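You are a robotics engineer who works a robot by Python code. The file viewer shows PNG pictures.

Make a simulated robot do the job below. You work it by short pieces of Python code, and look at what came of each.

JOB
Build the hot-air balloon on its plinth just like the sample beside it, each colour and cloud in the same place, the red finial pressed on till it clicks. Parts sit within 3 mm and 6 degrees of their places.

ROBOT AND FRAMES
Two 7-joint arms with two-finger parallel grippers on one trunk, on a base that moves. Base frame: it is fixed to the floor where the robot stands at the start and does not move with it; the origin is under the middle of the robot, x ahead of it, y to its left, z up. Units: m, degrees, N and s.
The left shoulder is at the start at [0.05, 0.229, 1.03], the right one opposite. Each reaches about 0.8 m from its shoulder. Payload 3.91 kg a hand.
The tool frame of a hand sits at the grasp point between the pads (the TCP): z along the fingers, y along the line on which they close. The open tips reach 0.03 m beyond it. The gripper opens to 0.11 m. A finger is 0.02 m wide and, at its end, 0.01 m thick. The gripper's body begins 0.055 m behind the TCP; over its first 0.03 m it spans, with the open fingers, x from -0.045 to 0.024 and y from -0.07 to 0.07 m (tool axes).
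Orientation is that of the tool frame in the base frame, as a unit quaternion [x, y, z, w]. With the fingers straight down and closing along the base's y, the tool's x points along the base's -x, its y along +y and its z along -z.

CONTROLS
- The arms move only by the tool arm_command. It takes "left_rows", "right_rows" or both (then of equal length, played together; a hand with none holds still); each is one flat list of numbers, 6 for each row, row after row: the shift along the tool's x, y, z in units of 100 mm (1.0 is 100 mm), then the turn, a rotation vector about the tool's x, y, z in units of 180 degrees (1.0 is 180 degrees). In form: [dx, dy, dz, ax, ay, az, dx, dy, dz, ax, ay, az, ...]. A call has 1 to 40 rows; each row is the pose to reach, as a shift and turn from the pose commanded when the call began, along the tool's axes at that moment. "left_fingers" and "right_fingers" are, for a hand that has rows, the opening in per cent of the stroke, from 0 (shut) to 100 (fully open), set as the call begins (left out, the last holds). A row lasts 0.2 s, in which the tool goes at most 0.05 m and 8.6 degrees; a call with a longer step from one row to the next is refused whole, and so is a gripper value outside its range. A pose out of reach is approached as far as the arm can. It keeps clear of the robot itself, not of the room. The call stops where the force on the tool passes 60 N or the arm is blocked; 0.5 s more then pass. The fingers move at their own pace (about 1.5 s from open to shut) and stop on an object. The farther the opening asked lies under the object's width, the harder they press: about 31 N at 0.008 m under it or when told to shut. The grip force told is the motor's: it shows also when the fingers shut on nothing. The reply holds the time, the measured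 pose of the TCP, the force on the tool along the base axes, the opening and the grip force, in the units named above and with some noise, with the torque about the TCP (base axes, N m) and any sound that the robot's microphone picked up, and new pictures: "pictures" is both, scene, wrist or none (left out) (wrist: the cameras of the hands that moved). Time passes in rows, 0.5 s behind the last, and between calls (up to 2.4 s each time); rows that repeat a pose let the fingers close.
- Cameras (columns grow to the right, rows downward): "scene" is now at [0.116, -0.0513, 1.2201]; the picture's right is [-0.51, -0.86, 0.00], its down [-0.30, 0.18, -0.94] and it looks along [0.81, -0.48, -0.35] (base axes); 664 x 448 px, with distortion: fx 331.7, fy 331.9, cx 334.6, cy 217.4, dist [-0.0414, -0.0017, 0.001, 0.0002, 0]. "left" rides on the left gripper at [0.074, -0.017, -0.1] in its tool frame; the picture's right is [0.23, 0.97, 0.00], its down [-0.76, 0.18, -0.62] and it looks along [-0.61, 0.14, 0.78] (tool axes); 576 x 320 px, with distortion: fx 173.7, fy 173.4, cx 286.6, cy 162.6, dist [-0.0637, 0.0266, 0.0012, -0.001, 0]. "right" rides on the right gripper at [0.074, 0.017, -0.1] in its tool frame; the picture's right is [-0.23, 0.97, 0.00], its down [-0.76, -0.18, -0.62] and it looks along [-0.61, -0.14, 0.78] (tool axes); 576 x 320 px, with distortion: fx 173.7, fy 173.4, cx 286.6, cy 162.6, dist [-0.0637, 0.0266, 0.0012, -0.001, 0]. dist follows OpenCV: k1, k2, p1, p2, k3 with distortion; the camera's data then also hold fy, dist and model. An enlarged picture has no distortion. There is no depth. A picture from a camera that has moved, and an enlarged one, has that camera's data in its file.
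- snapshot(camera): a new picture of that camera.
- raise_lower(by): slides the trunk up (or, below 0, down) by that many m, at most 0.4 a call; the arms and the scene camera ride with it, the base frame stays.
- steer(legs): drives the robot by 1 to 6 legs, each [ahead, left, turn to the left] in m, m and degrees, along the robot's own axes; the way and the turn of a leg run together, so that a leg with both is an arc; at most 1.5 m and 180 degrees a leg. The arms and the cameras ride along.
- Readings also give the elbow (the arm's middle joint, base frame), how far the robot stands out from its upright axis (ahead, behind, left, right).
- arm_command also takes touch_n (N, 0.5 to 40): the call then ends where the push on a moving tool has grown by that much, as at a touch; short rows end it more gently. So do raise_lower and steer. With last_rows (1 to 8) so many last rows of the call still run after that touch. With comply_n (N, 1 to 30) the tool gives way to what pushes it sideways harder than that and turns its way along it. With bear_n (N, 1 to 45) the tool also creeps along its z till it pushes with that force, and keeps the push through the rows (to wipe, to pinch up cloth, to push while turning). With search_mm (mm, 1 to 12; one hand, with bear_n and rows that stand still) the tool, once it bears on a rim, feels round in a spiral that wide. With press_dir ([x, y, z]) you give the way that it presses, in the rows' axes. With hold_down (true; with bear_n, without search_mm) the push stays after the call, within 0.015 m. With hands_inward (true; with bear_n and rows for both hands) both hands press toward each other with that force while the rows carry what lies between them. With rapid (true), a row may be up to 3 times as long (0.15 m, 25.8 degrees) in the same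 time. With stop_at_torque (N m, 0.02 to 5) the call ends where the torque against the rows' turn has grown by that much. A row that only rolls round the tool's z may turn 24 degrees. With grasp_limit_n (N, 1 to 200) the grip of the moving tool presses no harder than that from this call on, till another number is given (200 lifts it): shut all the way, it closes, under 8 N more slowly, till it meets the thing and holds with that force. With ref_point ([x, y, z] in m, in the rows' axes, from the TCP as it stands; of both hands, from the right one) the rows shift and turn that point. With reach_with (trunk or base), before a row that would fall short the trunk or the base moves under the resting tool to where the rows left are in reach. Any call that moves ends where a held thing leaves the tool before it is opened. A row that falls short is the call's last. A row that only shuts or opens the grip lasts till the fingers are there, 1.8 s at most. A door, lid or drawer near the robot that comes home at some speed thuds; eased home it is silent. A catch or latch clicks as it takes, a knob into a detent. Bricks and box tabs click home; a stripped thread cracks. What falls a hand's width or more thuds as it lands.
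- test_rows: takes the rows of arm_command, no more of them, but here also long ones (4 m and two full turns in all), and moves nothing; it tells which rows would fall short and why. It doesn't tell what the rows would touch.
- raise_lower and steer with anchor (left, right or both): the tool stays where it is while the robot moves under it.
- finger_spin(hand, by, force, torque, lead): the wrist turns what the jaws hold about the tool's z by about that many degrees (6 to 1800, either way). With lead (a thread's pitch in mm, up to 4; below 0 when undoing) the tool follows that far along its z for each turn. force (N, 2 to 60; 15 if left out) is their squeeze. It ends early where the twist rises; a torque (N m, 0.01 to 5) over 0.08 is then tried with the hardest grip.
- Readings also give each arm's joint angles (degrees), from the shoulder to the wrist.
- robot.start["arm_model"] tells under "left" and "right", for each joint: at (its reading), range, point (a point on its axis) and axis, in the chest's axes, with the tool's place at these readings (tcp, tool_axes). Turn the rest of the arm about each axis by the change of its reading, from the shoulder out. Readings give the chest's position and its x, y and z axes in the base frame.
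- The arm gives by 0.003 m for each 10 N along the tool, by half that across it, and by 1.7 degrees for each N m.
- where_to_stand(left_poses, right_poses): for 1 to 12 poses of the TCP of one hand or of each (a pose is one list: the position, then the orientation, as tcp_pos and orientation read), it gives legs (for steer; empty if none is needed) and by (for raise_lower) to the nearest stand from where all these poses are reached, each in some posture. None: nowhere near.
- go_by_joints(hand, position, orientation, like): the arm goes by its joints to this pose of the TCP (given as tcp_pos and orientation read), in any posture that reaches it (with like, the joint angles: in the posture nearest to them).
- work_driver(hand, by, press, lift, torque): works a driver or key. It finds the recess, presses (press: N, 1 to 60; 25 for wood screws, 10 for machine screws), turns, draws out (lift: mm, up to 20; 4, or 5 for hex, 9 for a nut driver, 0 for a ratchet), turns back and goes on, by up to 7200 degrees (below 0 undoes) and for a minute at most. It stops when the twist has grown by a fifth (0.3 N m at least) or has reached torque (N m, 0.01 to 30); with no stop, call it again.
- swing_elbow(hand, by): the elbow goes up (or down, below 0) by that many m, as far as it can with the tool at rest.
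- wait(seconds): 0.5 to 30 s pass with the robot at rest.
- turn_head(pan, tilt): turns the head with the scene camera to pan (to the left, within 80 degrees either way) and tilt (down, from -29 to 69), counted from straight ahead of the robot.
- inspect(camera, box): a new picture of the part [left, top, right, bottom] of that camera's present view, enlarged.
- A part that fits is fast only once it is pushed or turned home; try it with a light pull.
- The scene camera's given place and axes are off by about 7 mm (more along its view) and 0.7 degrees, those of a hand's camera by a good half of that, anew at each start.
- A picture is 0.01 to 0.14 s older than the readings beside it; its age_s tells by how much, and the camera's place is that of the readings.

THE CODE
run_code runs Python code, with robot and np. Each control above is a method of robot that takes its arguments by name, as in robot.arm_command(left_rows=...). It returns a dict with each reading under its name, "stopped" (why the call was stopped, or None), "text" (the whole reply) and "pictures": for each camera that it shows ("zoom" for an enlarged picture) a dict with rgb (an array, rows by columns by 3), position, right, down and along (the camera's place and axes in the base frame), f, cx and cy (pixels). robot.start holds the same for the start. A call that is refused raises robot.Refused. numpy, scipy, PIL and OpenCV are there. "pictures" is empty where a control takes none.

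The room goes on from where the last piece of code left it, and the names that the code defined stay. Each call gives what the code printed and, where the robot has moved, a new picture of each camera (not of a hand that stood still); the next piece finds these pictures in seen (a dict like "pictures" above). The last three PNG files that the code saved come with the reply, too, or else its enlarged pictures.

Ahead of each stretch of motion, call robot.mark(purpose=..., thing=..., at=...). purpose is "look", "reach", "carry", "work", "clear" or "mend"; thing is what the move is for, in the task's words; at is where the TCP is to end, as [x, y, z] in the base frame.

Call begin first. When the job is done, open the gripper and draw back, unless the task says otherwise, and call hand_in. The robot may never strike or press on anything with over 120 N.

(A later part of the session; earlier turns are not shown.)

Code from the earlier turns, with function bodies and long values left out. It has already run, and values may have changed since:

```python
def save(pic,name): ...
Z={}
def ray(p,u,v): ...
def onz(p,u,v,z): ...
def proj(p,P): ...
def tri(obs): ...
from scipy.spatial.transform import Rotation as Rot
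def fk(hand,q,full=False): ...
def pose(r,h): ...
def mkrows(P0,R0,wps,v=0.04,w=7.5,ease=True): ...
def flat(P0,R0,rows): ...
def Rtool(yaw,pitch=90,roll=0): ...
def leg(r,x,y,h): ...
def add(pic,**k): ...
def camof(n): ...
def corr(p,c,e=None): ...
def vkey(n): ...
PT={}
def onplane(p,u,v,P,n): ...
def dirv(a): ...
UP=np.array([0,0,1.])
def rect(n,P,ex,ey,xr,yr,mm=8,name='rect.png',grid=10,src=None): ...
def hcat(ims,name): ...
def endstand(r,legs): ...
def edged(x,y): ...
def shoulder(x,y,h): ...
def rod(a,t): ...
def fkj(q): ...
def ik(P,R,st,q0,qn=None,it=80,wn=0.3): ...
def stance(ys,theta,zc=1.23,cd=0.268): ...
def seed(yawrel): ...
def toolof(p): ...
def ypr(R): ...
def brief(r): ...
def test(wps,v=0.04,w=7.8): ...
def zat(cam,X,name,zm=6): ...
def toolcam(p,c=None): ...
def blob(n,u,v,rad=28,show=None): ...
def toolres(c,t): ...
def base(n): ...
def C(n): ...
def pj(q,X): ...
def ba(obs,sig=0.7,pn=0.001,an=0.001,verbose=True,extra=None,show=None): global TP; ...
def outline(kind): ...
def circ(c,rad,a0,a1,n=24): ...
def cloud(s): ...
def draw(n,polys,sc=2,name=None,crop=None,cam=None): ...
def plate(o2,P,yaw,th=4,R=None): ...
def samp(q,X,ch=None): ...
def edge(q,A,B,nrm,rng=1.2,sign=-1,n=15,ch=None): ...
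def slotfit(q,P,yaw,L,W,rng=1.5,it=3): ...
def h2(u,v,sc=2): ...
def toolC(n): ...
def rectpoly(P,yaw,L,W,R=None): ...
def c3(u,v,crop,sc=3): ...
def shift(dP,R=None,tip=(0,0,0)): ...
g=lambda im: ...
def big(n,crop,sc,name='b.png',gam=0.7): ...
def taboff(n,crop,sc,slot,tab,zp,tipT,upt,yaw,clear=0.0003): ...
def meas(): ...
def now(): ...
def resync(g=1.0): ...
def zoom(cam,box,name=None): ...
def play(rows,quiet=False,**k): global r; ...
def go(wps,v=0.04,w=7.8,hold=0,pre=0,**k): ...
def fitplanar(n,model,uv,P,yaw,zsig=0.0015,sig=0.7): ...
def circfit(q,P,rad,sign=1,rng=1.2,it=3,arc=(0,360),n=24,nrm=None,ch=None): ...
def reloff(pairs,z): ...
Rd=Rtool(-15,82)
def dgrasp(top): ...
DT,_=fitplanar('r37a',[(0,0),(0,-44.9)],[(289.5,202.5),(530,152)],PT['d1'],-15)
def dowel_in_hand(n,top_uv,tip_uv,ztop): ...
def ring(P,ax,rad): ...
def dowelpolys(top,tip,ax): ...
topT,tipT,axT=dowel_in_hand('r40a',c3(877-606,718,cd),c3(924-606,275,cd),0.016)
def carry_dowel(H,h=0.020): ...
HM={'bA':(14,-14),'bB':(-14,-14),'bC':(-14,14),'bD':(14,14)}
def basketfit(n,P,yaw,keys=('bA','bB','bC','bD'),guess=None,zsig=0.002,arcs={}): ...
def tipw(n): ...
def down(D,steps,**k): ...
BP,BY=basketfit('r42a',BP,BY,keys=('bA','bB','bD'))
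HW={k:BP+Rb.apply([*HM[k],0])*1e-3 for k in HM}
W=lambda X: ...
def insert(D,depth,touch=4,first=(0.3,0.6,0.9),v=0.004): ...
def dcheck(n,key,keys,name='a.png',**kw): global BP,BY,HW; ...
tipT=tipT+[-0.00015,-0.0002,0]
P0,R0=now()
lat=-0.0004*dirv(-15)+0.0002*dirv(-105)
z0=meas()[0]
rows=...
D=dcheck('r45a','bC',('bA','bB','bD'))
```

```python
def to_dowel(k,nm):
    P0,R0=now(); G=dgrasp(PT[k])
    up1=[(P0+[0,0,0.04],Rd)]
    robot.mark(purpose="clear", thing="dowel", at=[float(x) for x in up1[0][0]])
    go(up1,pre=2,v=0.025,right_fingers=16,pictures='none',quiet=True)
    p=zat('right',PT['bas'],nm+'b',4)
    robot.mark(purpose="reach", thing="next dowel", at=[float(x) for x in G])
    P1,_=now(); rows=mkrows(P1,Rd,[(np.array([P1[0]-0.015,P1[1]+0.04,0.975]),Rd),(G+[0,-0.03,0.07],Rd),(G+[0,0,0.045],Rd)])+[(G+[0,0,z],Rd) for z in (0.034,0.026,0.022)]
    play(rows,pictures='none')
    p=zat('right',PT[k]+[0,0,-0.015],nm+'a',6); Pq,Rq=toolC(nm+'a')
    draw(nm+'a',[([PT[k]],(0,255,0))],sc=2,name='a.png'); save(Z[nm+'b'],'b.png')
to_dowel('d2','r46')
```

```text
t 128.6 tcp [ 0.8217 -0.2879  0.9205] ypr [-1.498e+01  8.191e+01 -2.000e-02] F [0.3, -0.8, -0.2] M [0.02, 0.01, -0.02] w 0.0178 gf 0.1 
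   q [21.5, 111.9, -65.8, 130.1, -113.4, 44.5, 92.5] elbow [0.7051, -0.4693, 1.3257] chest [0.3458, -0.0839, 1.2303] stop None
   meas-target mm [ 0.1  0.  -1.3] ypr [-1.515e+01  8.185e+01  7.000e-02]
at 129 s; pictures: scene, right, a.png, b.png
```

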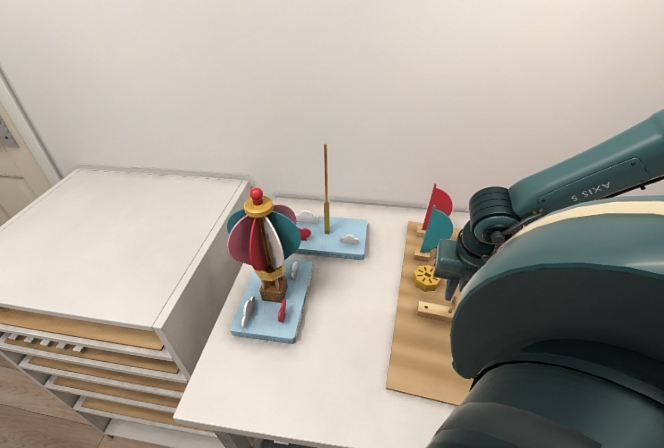

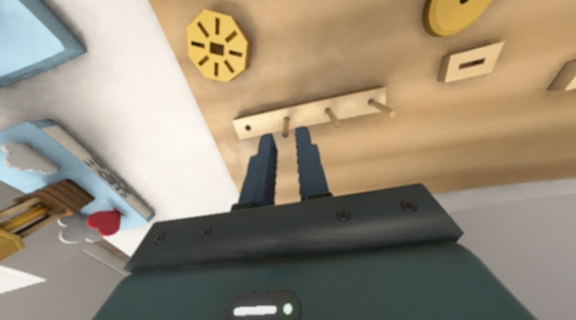

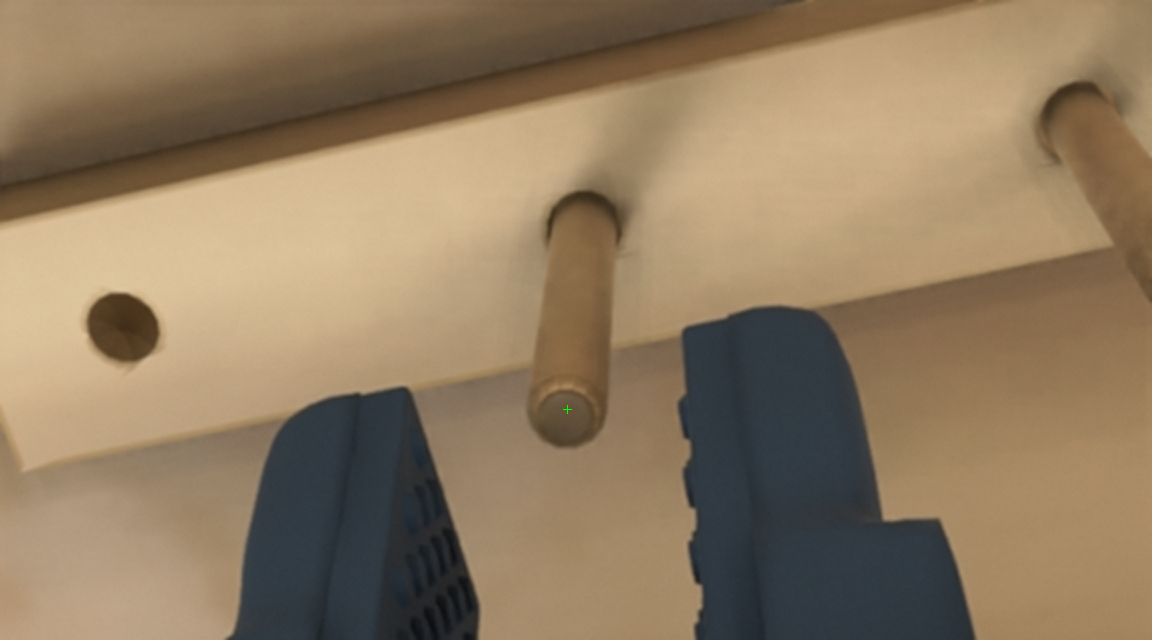

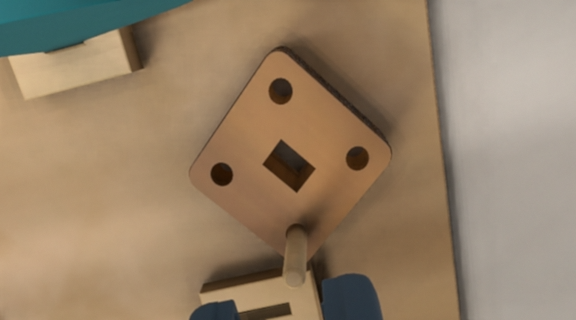

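```python
def grip_dowel(n,top_uv,holes,k):
    global DT
    RP,_=fitplanar(n,[(0,y) for y,_ in holes],[h2(*uv) for _,uv in holes],PT[k]-[0,0,0.0455],-15)
    DT=onz(C(n),*h2(*top_uv),RP[2]+0.046); Pq,Rq=toolC(n); D=dgrasp(DT)-Pq; print('D',D*1000)
    robot.mark(purpose="reach", thing="dowel", at=[float(x) for x in now()[0]+D])
    down(D,(0.25,0.55,0.8,0.95,1),pictures='none',quiet=True)
    play([now()]*3,right_fingers=0,pictures='none')
    p=zat('right',DT+[0,0,-0.02],n+'g',6)
def lift_carry(key,n):
    P0,R0=now(); H=HW[key]; h=0.016; T=H+[0,0,h]-Rd.apply(tipT)
    wps=[(P0+[0,0,0.04],Rd),(P0+[0,-0.015,0.085],Rd),([T[0]-0.012,T[1]+0.045,1.0],Rd),([T[0],T[1],0.985],Rd)]
    rows=[(P0+[0,0,z],Rd) for z in (0.005,0.015)]+mkrows(P0+[0,0,0.015],Rd,wps,0.04,7.8)+[(T+[0,0,z],Rd) for z in (0.024,0.014,0.007,0.002,0)]
    robot.mark(purpose="carry", thing="dowel", at=[float(x) for x in T-[0,0,h+0.022]])
    play(rows,pictures='none')
    p=zat('right',BP,n,5); Pq,Rq=toolC(n); p=zat('right',Pq+Rq.apply([0,0,0.045]),n+'h',6)
    tc=toolcam(Z[n+'h']); u,v=pj(tc,tipT)[0].astype(int); crop=(u-60,max(v-40,0),u+50,min(v+190,320)); print('crop',crop)
    hcat([draw(n+'h',dowelpolys(topT,tipT,axT),sc=4,crop=crop,cam=tc),big(n+'h',crop,4,None)],'a.png'); save(Z[n],'b.png')
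BP,BY=basketfit('r46b',PT['bas'],23,keys=('bA','bB','bD'),guess={'bA':(280,91),'bB':(357,158),'bD':(222,174)}); Rb=Rot.from_euler('z',BY,degrees=True); HW={k:BP+Rb.apply([*HM[k],0])*1e-3 for k in HM}
grip_dowel('r46a',(566,416),[(45,(123,327)),(0,(583,227)),(-45,(1077,122))],'d2')
lift_carry('bB','r47')
```

```text
bA 3.25 0.015; bB 3.25 0.015; bD 3.22 0.015; fit [ 846.91 -618.3   855.09   23.53] res [-0.  -0.2  0.   0.1 -0.   0.1 -0.6]
fit [ 828.22 -289.39  842.19  -15.53] res [-0.3 -0.2  0.7  0.4 -0.4 -0.2  0.3]
D [ -0.15836175   0.11309493 -20.37454084]
t 131.5 tcp [ 0.8199 -0.2878  0.901 ] ypr [-14.51  81.92  -0.1 ] F [1.1, 1.0, 0.0] M [-0.02, 0.06, -0.04] w 0.0047 gf 16.7 
   q [20.6, 108.9, -67.5, 128.3, -117.3, 43.6, 94.4] elbow [0.7112, -0.4698, 1.3113] chest [0.3458, -0.0839, 1.2303] stop None
   meas-target mm [-1.  -1.2  0.1] ypr [-1.468e+01  8.191e+01 -8.000e-02]
t 135.6 tcp [ 0.8343 -0.6365  0.9446] ypr [-14.63  82.35   0.17] F [1.0, 0.2, -0.2] M [0.02, 0.02, -0.02] w 0.0047 gf 15.7 
   q [62.0, 126.5, -111.1, 78.3, -58.1, 45.6, -7.4] elbow [0.5836, -0.5244, 1.3073] chest [0.3459, -0.0862, 1.2328] stop None
   meas-target mm [ 0.9 -1.  -2. ] ypr [-14.76  82.34   0.09]
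crop (np.int64(233), np.int64(60), np.int64(343), np.int64(290))
at 136 s; pictures: scene, right, a.png, b.png
```

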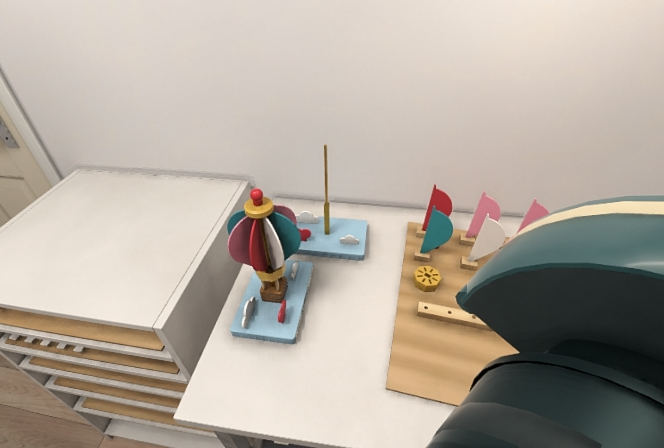

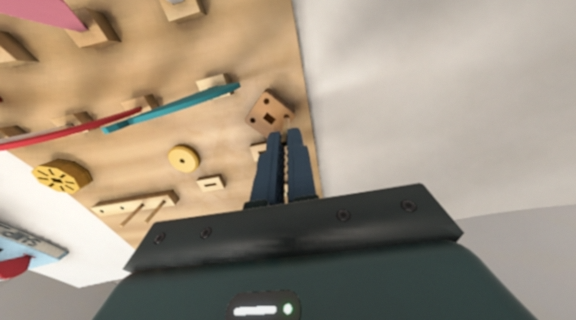

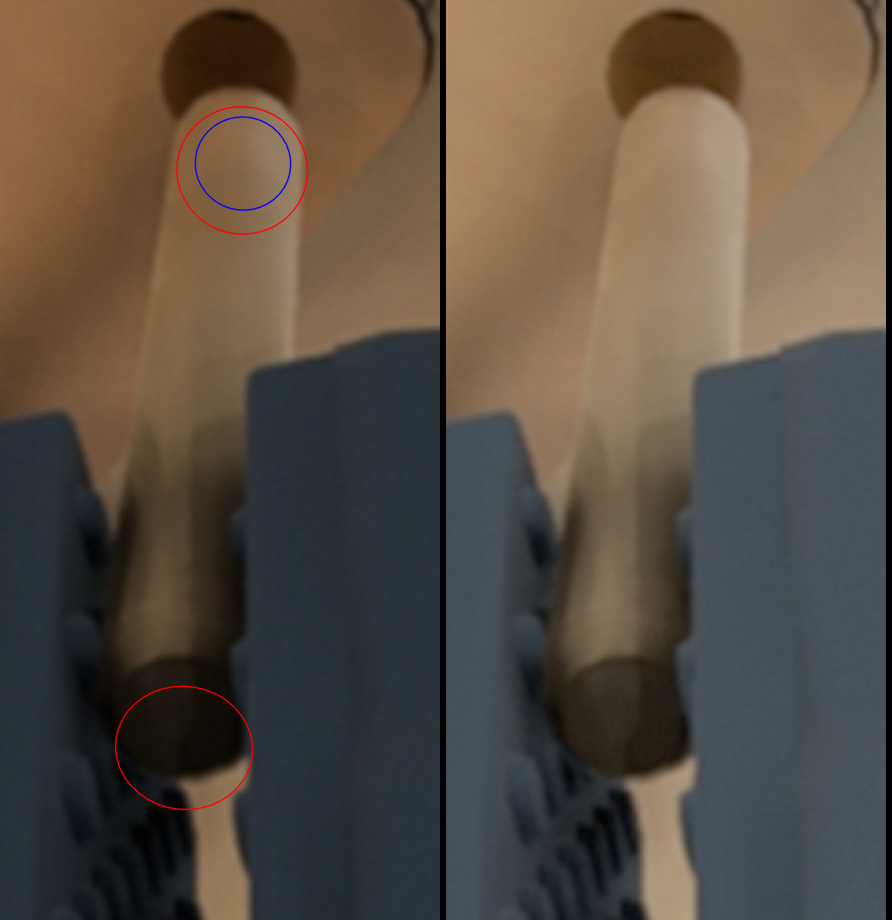

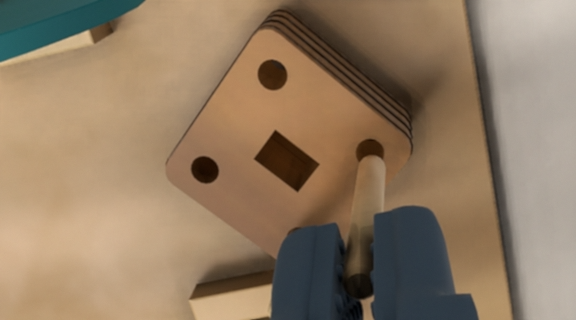

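```python
cr4=(233,60)
topT,tipT,axT=dowel_in_hand('r47h',c3(181,716,cr4,4),c3(238.5,150,cr4,4),0.0153)
def aim(n,key,keys,guess,arcs={}):
    global BP,BY,HW
    BP,BY=basketfit(n,BP,BY,keys=keys,guess=guess,arcs=arcs); Rb=Rot.from_euler('z',BY,degrees=True); HW={k:BP+Rb.apply([*HM[k],0])*1e-3 for k in HM}
    D=HW[key]-tipw(n); print('D',(D*1000).round(2)); return D
D=aim('r47','bB',('bA','bB','bD'),{'bA':(272,75),'bB':(370,152.5),'bD':(205,170)},{'bB':(-95,65)})
down(D+[0,0,0.004],(0.25,0.55,0.8,0.95,1),pictures='none')
def dcheck(n,key,keys,name='a.png',arcs={}):
    p=zat('right',BP,n,5); D=aim(n,key,keys,None,arcs)
    Pq,Rq=toolC(n); W=lambda X:Pq+Rq.apply(X); u,v=pj(C(n),HW[key])[0].astype(int); crop=(max(u-45,0),max(v-35,0),u+45,min(v+60,320))
    a=draw(n,dowelpolys(W(topT),W(tipT),Rq.apply(axT))+[(ring(HW[key],UP,3.3),(0,255,0))],sc=7,crop=crop); hcat([a,big(n,crop,7,None,0.7)],name); return D
D=dcheck('r48','bB',('bA','bD'))
```

```text
top [ 4.71 -0.16 15.3 ] tip [-2.79  0.23 74.83] lean x,y deg [-7.18  0.38]
bA 3.31 0.014; bB 3.31 0.011; bD 3.28 0.01; fit [ 847.4  -617.78  856.19   23.48] res [ 0.  -0.1 -0.2  0.1  0.2  0.1  0.6]
D [ -0.71   1.42 -14.78]
t 136.9 tcp [ 0.8345 -0.634   0.9339] ypr [-14.63  82.35   0.17] F [-0.6, 0.6, 0.4] M [0.03, 0.0, 0.02] w 0.0047 gf 16.4 
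   q [62.7, 125.6, -112.8, 78.0, -58.0, 44.3, -7.3] elbow [0.5874, -0.52, 1.3016] chest [0.3459, -0.0862, 1.2328] stop None
   meas-target mm [ 0.9 -0.1 -0.1] ypr [-14.78  82.33   0.16]
bA 3.27 0.013; bD 3.25 0.016; fit [ 846.61 -618.12  855.43   23.43] res [ 0.1 -0.1 -0.1  0.1 -0.4]
D [-0.77 -0.18 -4.77]
at 137 s; pictures: scene, right, a.png
```

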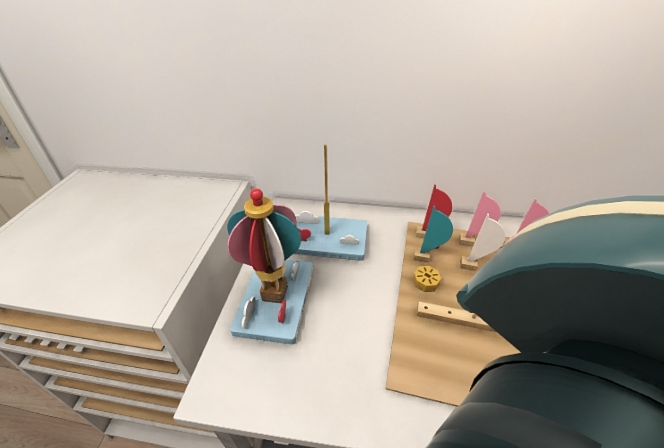

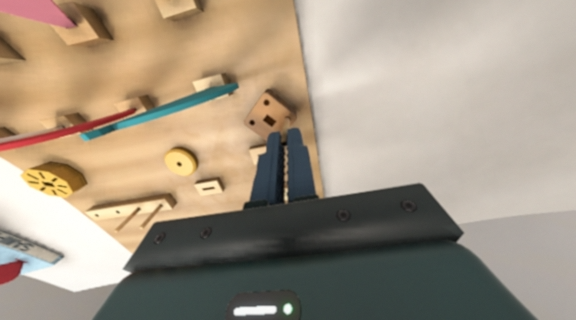

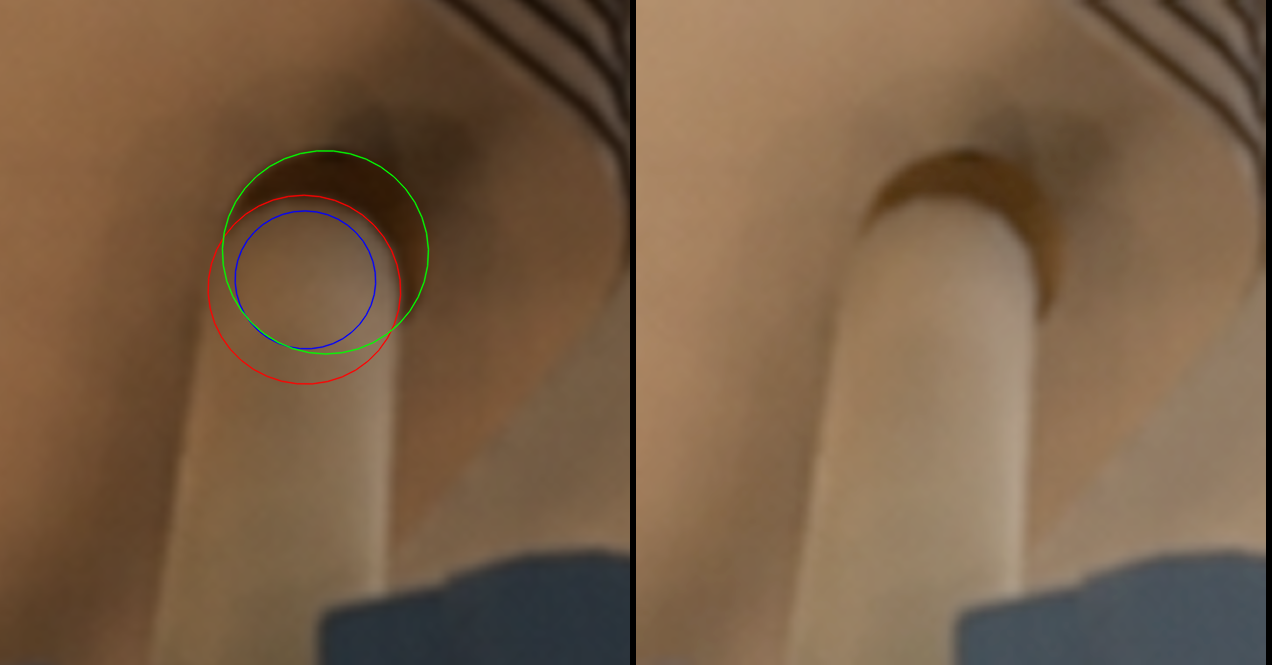

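```python
robot.mark(purpose="work", thing="second dowel", at=[float(x) for x in now()[0]-[0,0,0.027]])
insert(D+[-0.0001,-0.0001,0],0.0235,touch=7)
p=zat('right',BP,'r49',4)
```

```text
t 139.3 tcp [ 0.8324 -0.6341  0.9093] ypr [-14.76  82.23   0.15] F [-0.4, 0.4, 5.8] M [0.05, -0.02, -0.03] w 0.0047 gf 16.6 
   q [65.6, 123.1, -118.2, 76.3, -57.0, 40.9, -8.2] elbow [0.5971, -0.5267, 1.2883] chest [0.3462, -0.0848, 1.2334] stop None
   meas-target mm [-0.2 -0.2  3.4] ypr [-14.84  82.16   0.11]
   went [ -2.   -0.4 -24.7] past the mouth 20.0
at 139 s; pictures: scene, right, 437_zoom.png
```

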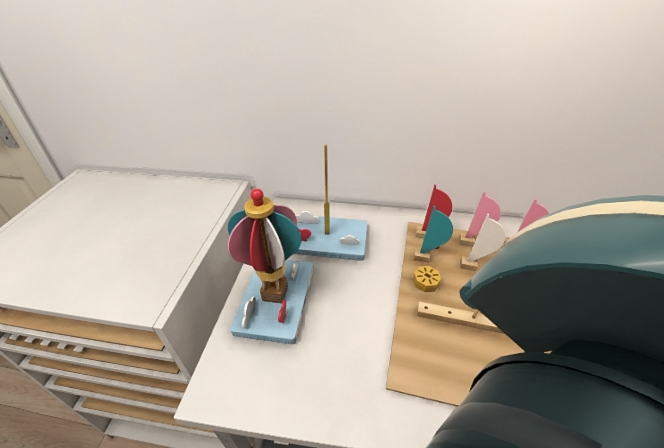

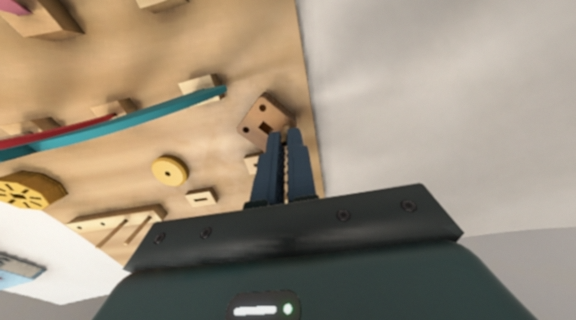

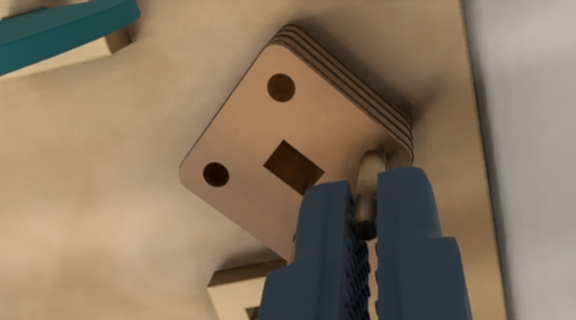

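```python
def to_dowel(k,nm):
    P0,R0=now(); G=dgrasp(PT[k])
    up1=[(P0+[0,0,0.04],Rd)]
    robot.mark(purpose="clear", thing="dowel", at=[float(x) for x in up1[0][0]])
    go(up1,pre=2,v=0.025,right_fingers=10,pictures='none',quiet=True)
    p=zat('right',PT['bas'],nm+'b',4)
    robot.mark(purpose="reach", thing="next dowel", at=[float(x) for x in G])
    P1,_=now(); rows=mkrows(P1,Rd,[(np.array([P1[0]-0.015,P1[1]+0.04,0.975]),Rd),(G+[0,-0.03,0.07],Rd),(G+[0,0,0.045],Rd)])+[(G+[0,0,z],Rd) for z in (0.034,0.026,0.022)]
    play(rows,right_fingers=16,pictures='none')
    p=zat('right',PT[k]+[0,0,-0.015],nm+'a',6); Pq,Rq=toolC(nm+'a')
    draw(nm+'a',[([PT[k]],(0,255,0))],sc=2,name='a.png'); save(Z[nm+'b'],'b.png')
to_dowel('d3','r50')
```

```text
t 144.9 tcp [ 0.8085 -0.3311  0.9218] ypr [-14.63  81.9    0.  ] F [0.4, 0.3, -0.4] M [-0.01, -0.01, -0.01] w 0.0177 gf 0.0 
   q [23.4, 117.9, -75.2, 129.8, -113.8, 35.8, 87.5] elbow [0.6829, -0.4731, 1.3496] chest [0.3468, -0.0851, 1.233] stop None
   meas-target mm [-1.3  0.3  0.2] ypr [-1.474e+01  8.186e+01  3.000e-02]
at 145 s; pictures: scene, right, a.png, b.png
```

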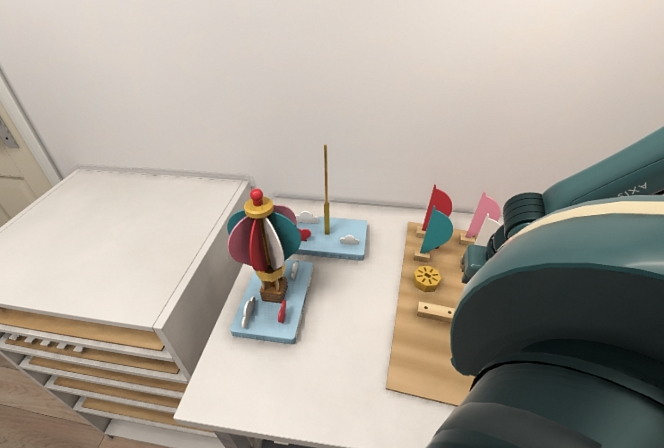

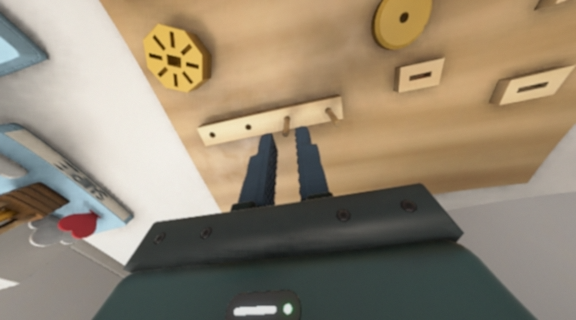

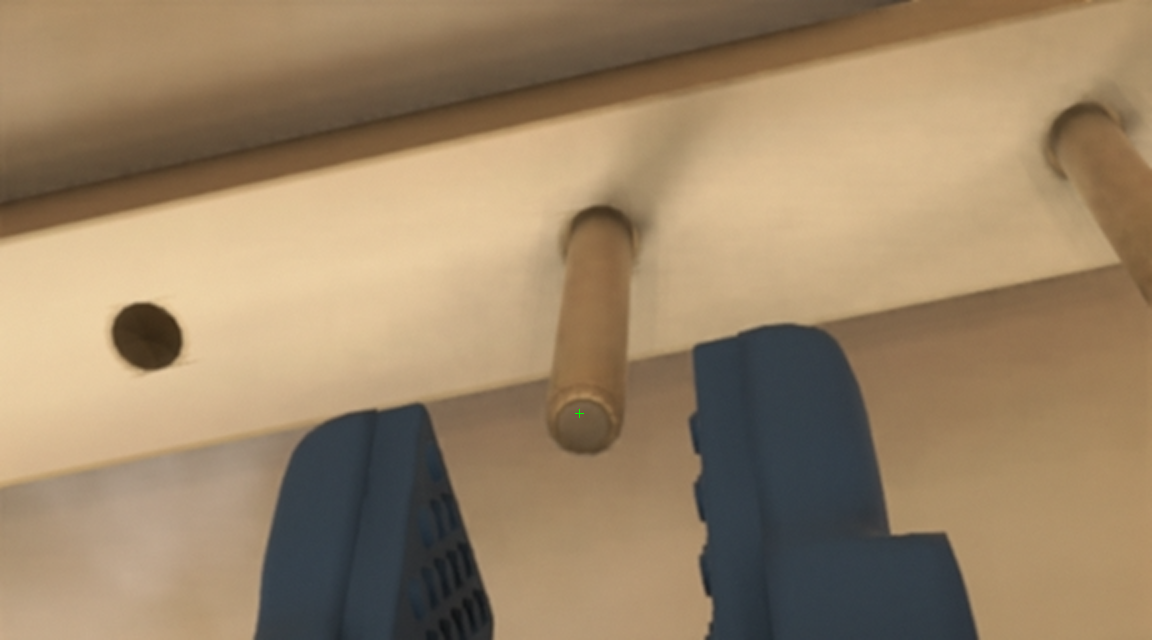

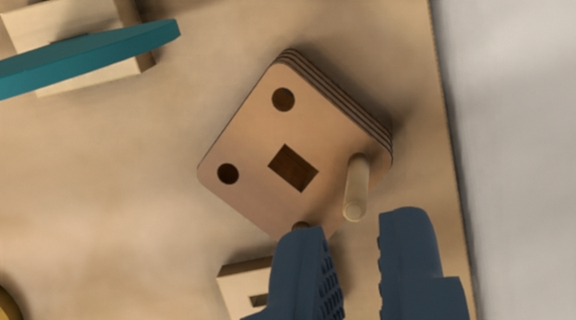

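```python
BP,BY=basketfit('r50b',PT['bas'],23,keys=('bA','bD'),guess={'bA':(283,100),'bD':(228,173)}); Rb=Rot.from_euler('z',BY,degrees=True); HW={k:BP+Rb.apply([*HM[k],0])*1e-3 for k in HM}
grip_dowel('r50a',(584,425),[(45,(147,336)),(0,(600,241)),(-45,(1085,140))],'d3')
lift_carry('bD','r51')
```

```text
bA 3.24 0.015; bD 3.19 0.015; fit [ 847.31 -616.99  855.76   22.17] res [ 0.1 -0.1 -0.1  0.1 -0.3]
fit [ 815.98 -333.34  842.14  -15.41] res [-0.1 -0.   0.5  0.1 -0.3 -0.   0.6]
D [  0.05042919  -0.30788162 -20.7877193 ]
t 147.7 tcp [ 0.8108 -0.3304  0.9016] ypr [-14.63  81.9    0.  ] F [0.3, 0.4, 0.7] M [-0.05, 0.0, 0.01] w 0.0048 gf 16.0 
   q [23.3, 114.2, -77.1, 127.9, -118.4, 35.6, 90.7] elbow [0.6956, -0.4744, 1.3365] chest [0.3468, -0.0851, 1.233] stop None
   meas-target mm [0.8 0.  0.6] ypr [-1.478e+01  8.188e+01 -1.000e-02]
t 151.5 tcp [ 0.8487 -0.5963  0.9459] ypr [-15.1   82.23   0.13] F [-0.5, 0.4, 0.2] M [0.0, -0.01, 0.05] w 0.0048 gf 16.5 
   q [54.9, 125.4, -106.4, 85.4, -59.7, 41.6, 1.3] elbow [0.5992, -0.5137, 1.3247] chest [0.3471, -0.0844, 1.2327] stop None
   meas-target mm [ 0.6 -0.1  0.3] ypr [-15.17  82.25   0.13]
crop (np.int64(238), np.int64(63), np.int64(348), np.int64(293))
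at 152 s; pictures: scene, right, a.png, b.png
```

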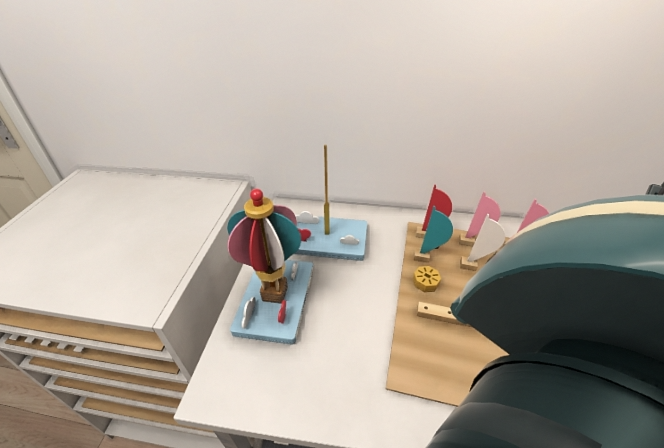

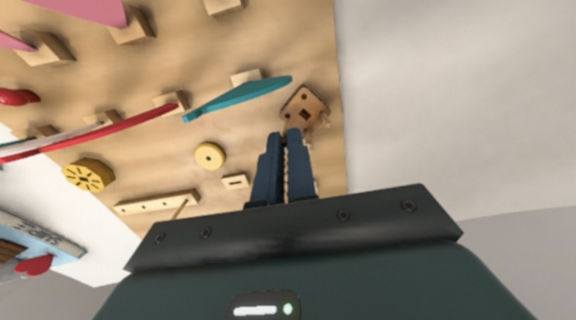

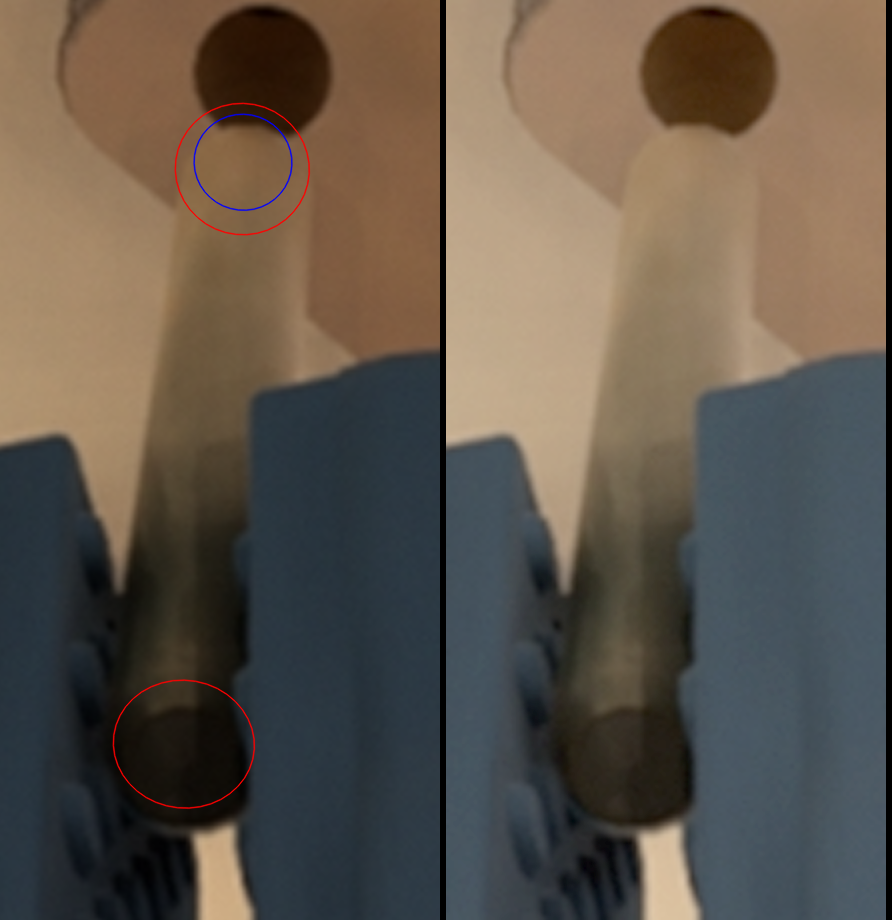

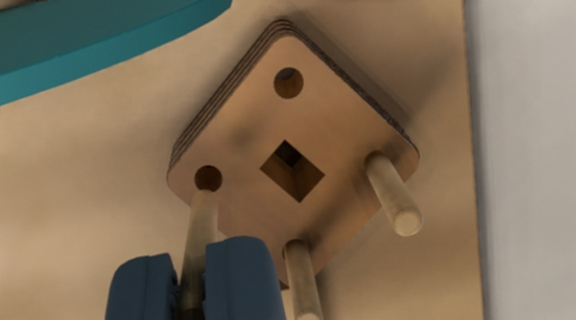

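```python
cr4=(238,63)
topT,tipT,axT=dowel_in_hand('r51h',c3(186,766,cr4,4),c3(246,189,cr4,4),0.0151)
D=aim('r51','bD',('bA','bD'),{'bA':(288,83),'bD':(208,179)},{'bD':(-115,85)})
down(D+[0,0,0.004],(0.25,0.55,0.8,0.95,1),pictures='none')
HM['bas']=(0,0)
def basketfit(n,P,yaw,keys=('bA','bB','bC','bD'),guess=None,zsig=0.002,arcs={}):
    uv=[]
    for k in keys:
        g=onz(C(n),*guess[k],P[2]) if guess and k in guess else P+Rot.from_euler('z',yaw,degrees=True).apply([*HM[k],0])*1e-3
        if k=='bas': c,yw,rd,e=slotfit(C(n),g,yaw,12.6,8.6)
        else: c,rd,e=circfit(C(n),g,3.3,rng=1.5 if guess is None else 0.8,arc=arcs.get(k,(0,360)))
        uv.append(pj(C(n),c)[0]); print(k,round(rd,2),round(e,3),end='; ')
    return fitplanar(n,[HM[k] for k in keys],uv,P,yaw,zsig=zsig,sig=0.3)
D=dcheck('r52','bD',('bA','bas'))
```

```text
top [ 3.99 -0.24 15.1 ] tip [-3.66  0.23 74.61] lean x,y deg [-7.33  0.45]
bA 3.31 0.011; bD 3.28 0.01; fit [ 846.54 -617.41  856.22   22.31] res [-0.   0.   0.  -0.   0.2]
D [  0.14  -0.49 -15.74]
t 152.9 tcp [ 0.8493 -0.5965  0.9336] ypr [-15.1   82.23   0.13] F [-0.7, 0.3, -0.1] M [0.01, 0.01, -0.01] w 0.0048 gf 15.9 
   q [55.6, 123.8, -108.3, 84.5, -59.4, 40.1, 1.2] elbow [0.6075, -0.518, 1.3134] chest [0.3472, -0.0845, 1.2327] stop None
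   meas-target mm [ 1.   0.4 -1.2] ypr [-15.21  82.19   0.12]
bA 3.32 0.01; bas 12.9 8.87; fit [ 845.6  -618.46  856.66   22.17] res [ 0.   0.1 -0.  -0.1  0.2]
D [-1.03 -1.06 -3.57]
at 153 s; pictures: scene, right, a.png
```

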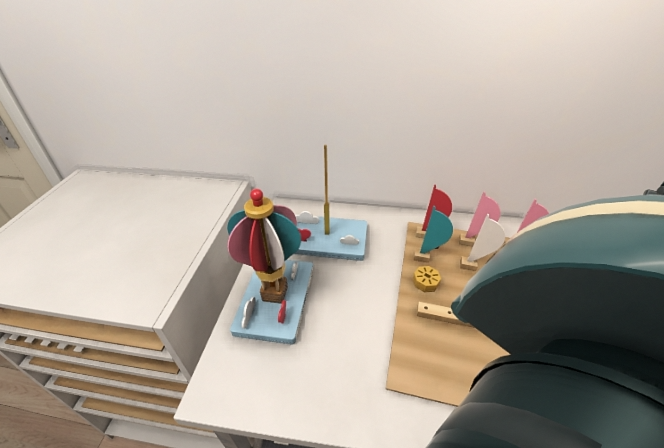

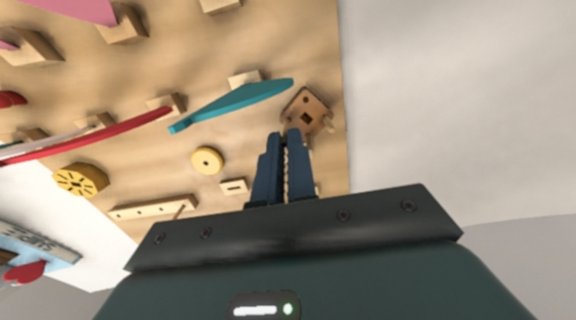

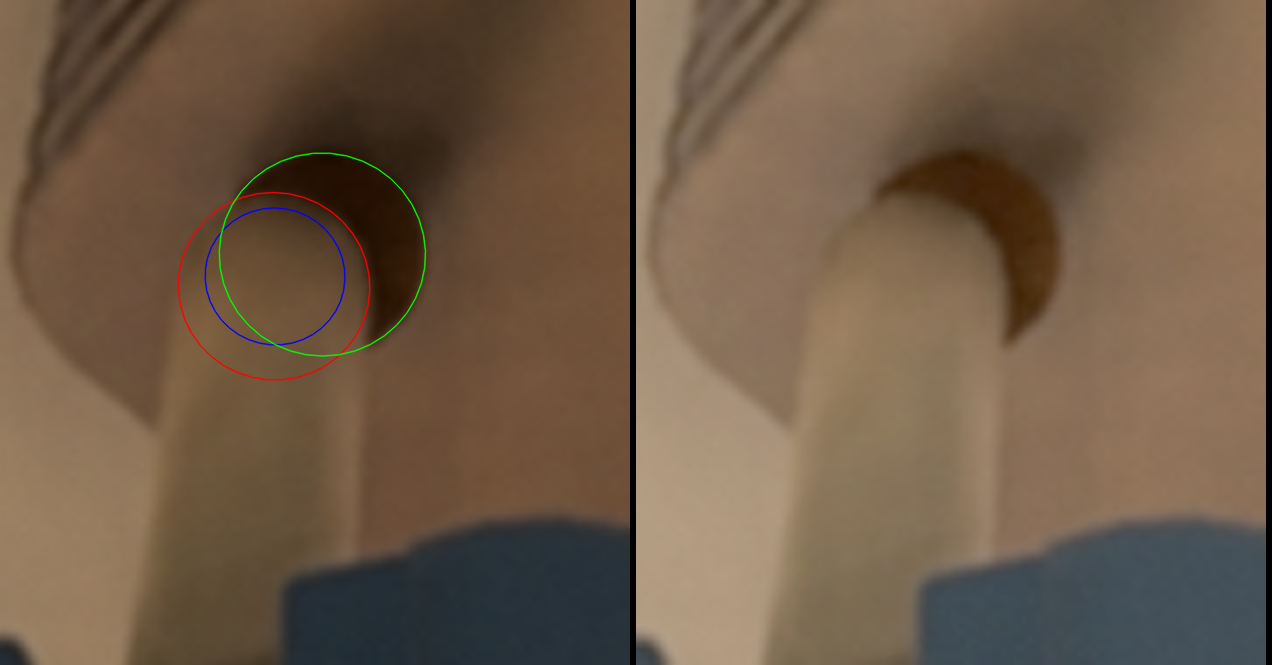

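```python
down(D+[0,0,0.0012],(0.35,0.7,1,1),pictures='none')
D=dcheck('r53','bD',('bA','bas'))
```

```text
t 154.1 tcp [ 0.8476 -0.5976  0.9328] ypr [-15.1   82.23   0.13] F [-0.1, 0.5, -0.6] M [-0.04, -0.02, -0.01] w 0.0048 gf 16.5 
   q [55.8, 123.9, -108.9, 84.5, -59.3, 39.8, 0.9] elbow [0.6074, -0.5186, 1.3129] chest [0.3471, -0.0844, 1.2327] stop None
   meas-target mm [ 0.  -0.1  0.6] ypr [-15.21  82.3    0.14]
bA 3.3 0.008; bas 12.81 8.84; fit [ 846.71 -618.41  856.59   22.19] res [-0. -0.  0.  0. -0.]
D [ 1.35  0.03 -1.26]
at 154 s; pictures: scene, a.png
```

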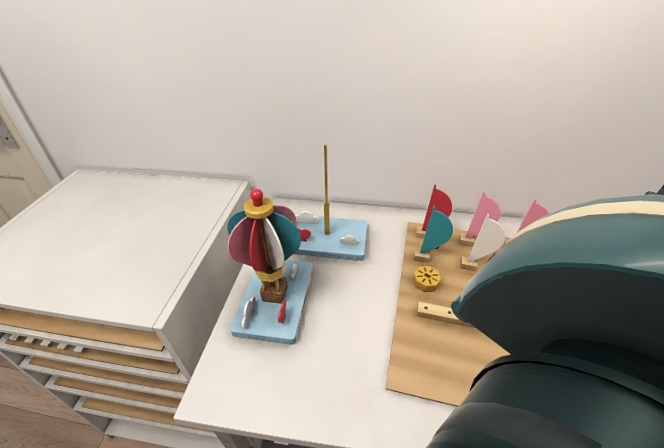

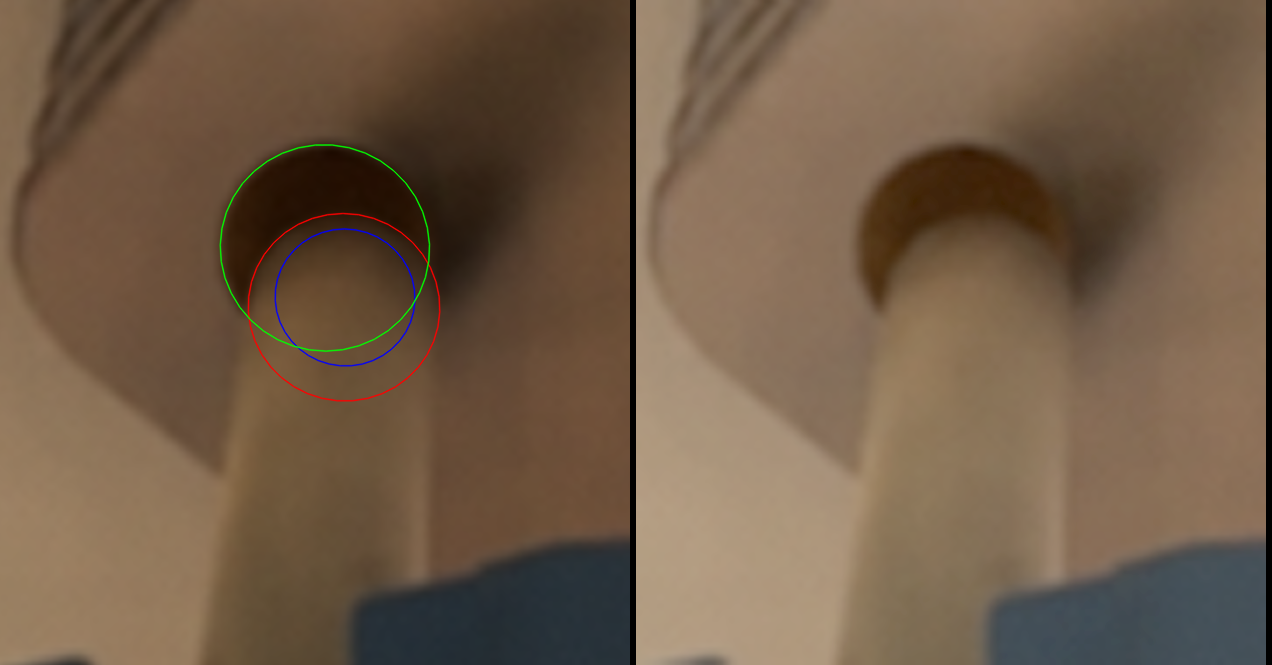

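```python
robot.mark(purpose="work", thing="third dowel", at=[float(x) for x in now()[0]-[0,0,0.023]])
insert(D*[0.7,0.7,1],0.0225,touch=7,first=(0.1,0.4,0.9))
p=zat('right',BP,'r54',4)
```

```text
t 156.4 tcp [ 0.8485 -0.5987  0.9093] ypr [-15.11  82.1    0.23] F [0.1, -0.3, 4.5] M [-0.01, 0.04, -0.02] w 0.0048 gf 16.7 
   q [57.7, 121.0, -113.1, 82.4, -58.2, 37.0, 0.0] elbow [0.6185, -0.5172, 1.3037] chest [0.3468, -0.0841, 1.2328] stop None
   meas-target mm [ 0.2 -0.3  1.1] ypr [-15.27  82.07   0.14]
   went [  1.1  -0.2 -23.3] past the mouth 22.0
at 156 s; pictures: scene, right, 481_zoom.png
```

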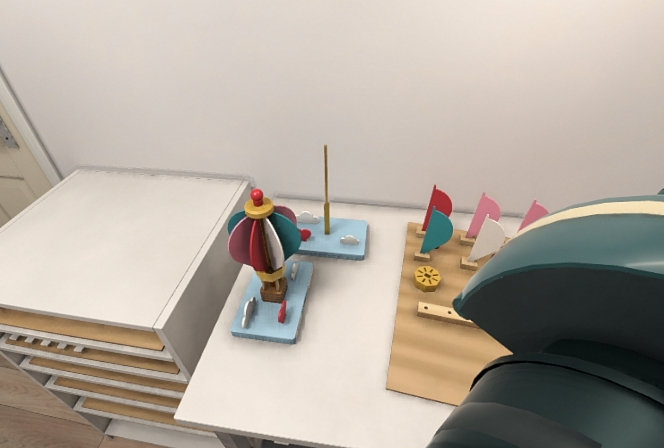

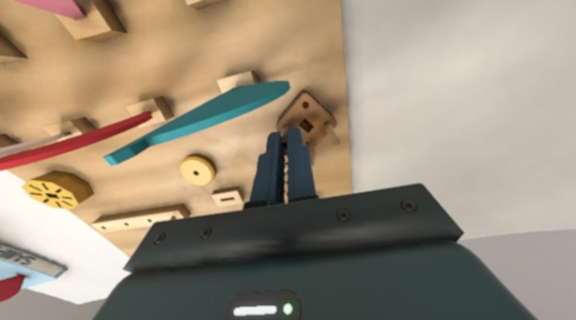

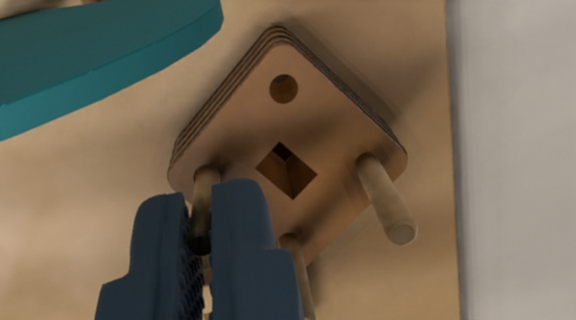

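```python
to_dowel('d4','r55')
```

```text
t 160.4 tcp [ 0.7976 -0.3761  0.9215] ypr [-14.76  82.     0.12] F [0.5, 0.3, -0.6] M [0.02, -0.04, 0.0] w 0.0178 gf 0.1 
   q [25.7, 122.7, -84.3, 128.1, -112.0, 28.4, 79.9] elbow [0.6608, -0.4741, 1.3672] chest [0.3472, -0.0844, 1.2324] stop None
   meas-target mm [-0.7 -0.5  0.3] ypr [-14.87  82.04   0.09]
at 160 s; pictures: scene, right, a.png, b.png
```

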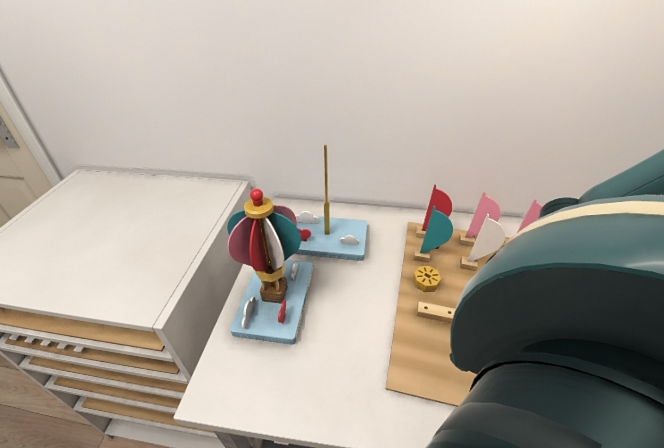

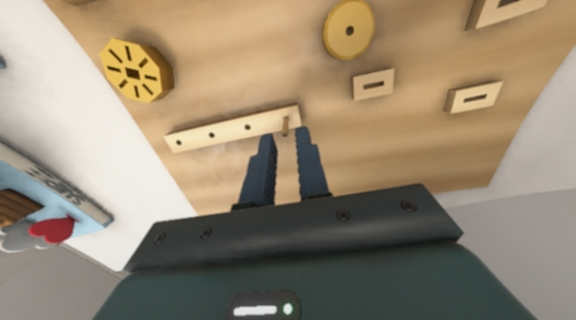

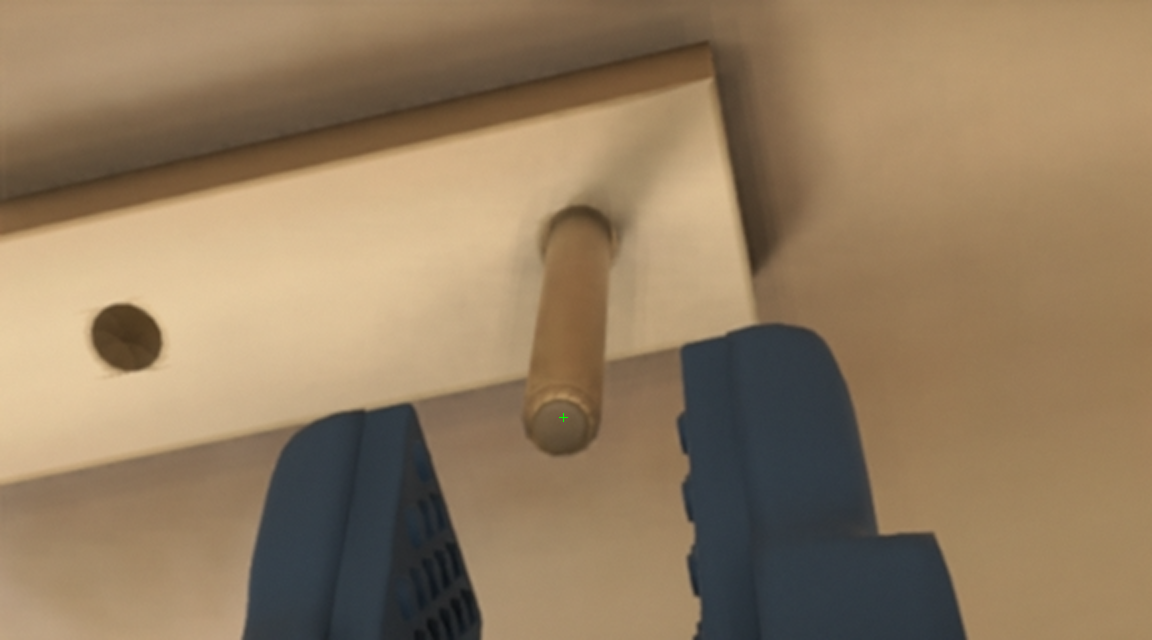

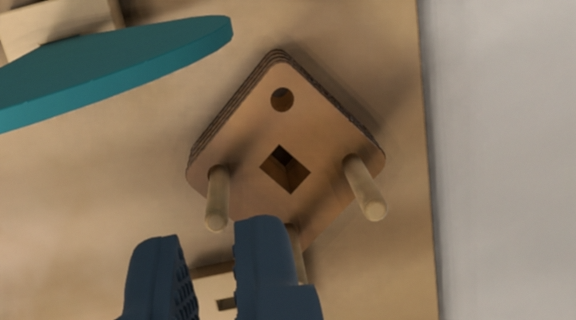

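```python
BP,BY=basketfit('r55b',PT['bas'],22.2,keys=('bA','bas'),guess={'bA':(282,99),'bas':(285,168)}); Rb=Rot.from_euler('z',BY,degrees=True); HW={k:BP+Rb.apply([*HM[k],0])*1e-3 for k in HM}
print('panel plane to hole A',(PT['P4f']-HW['bA'])@dirv(-15))
grip_dowel('r55a',(562,427),[(45,(126,337)),(0,(579,242))],'d4')
lift_carry('bA','r56')
```

```text
bA 3.28 0.009; bas 12.78 8.81; fit [ 846.24 -617.62  856.91   21.88] res [ 0.   0.1 -0.  -0.1  0.3]
panel plane to hole A 0.02584019087956764
fit [ 804.37 -376.06  841.91  -15.51] res [ 0.1 -0.  -0.1  0.   0.3]
D [ 4.29640652e-03  5.06736334e-01 -2.11278663e+01]
t 163.1 tcp [ 0.7977 -0.3735  0.9006] ypr [-14.76  82.     0.12] F [0.4, 0.4, 0.2] M [0.0, -0.03, -0.01] w 0.0046 gf 17.0 
   q [27.0, 118.6, -87.0, 126.2, -117.7, 28.7, 84.5] elbow [0.6715, -0.4794, 1.3486] chest [0.3471, -0.0844, 1.2324] stop None
   meas-target mm [-0.1  0.9 -0.1] ypr [-14.9   81.99   0.1 ]
t 166.8 tcp [ 0.8586 -0.6216  0.9474] ypr [-14.84  82.06  -0.34] F [-1.1, 0.4, 0.4] M [-0.05, 0.0, 0.0] w 0.0046 gf 17.3 
   q [56.4, 122.9, -108.0, 77.4, -54.0, 44.1, -6.3] elbow [0.6094, -0.5148, 1.3139] chest [0.347, -0.0845, 1.2317] stop None
   meas-target mm [-0.2  1.5 -0.6] ypr [-14.92  82.04  -0.34]
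crop (np.int64(233), np.int64(68), np.int64(343), np.int64(298))
at 167 s; pictures: scene, right, a.png, b.png
```

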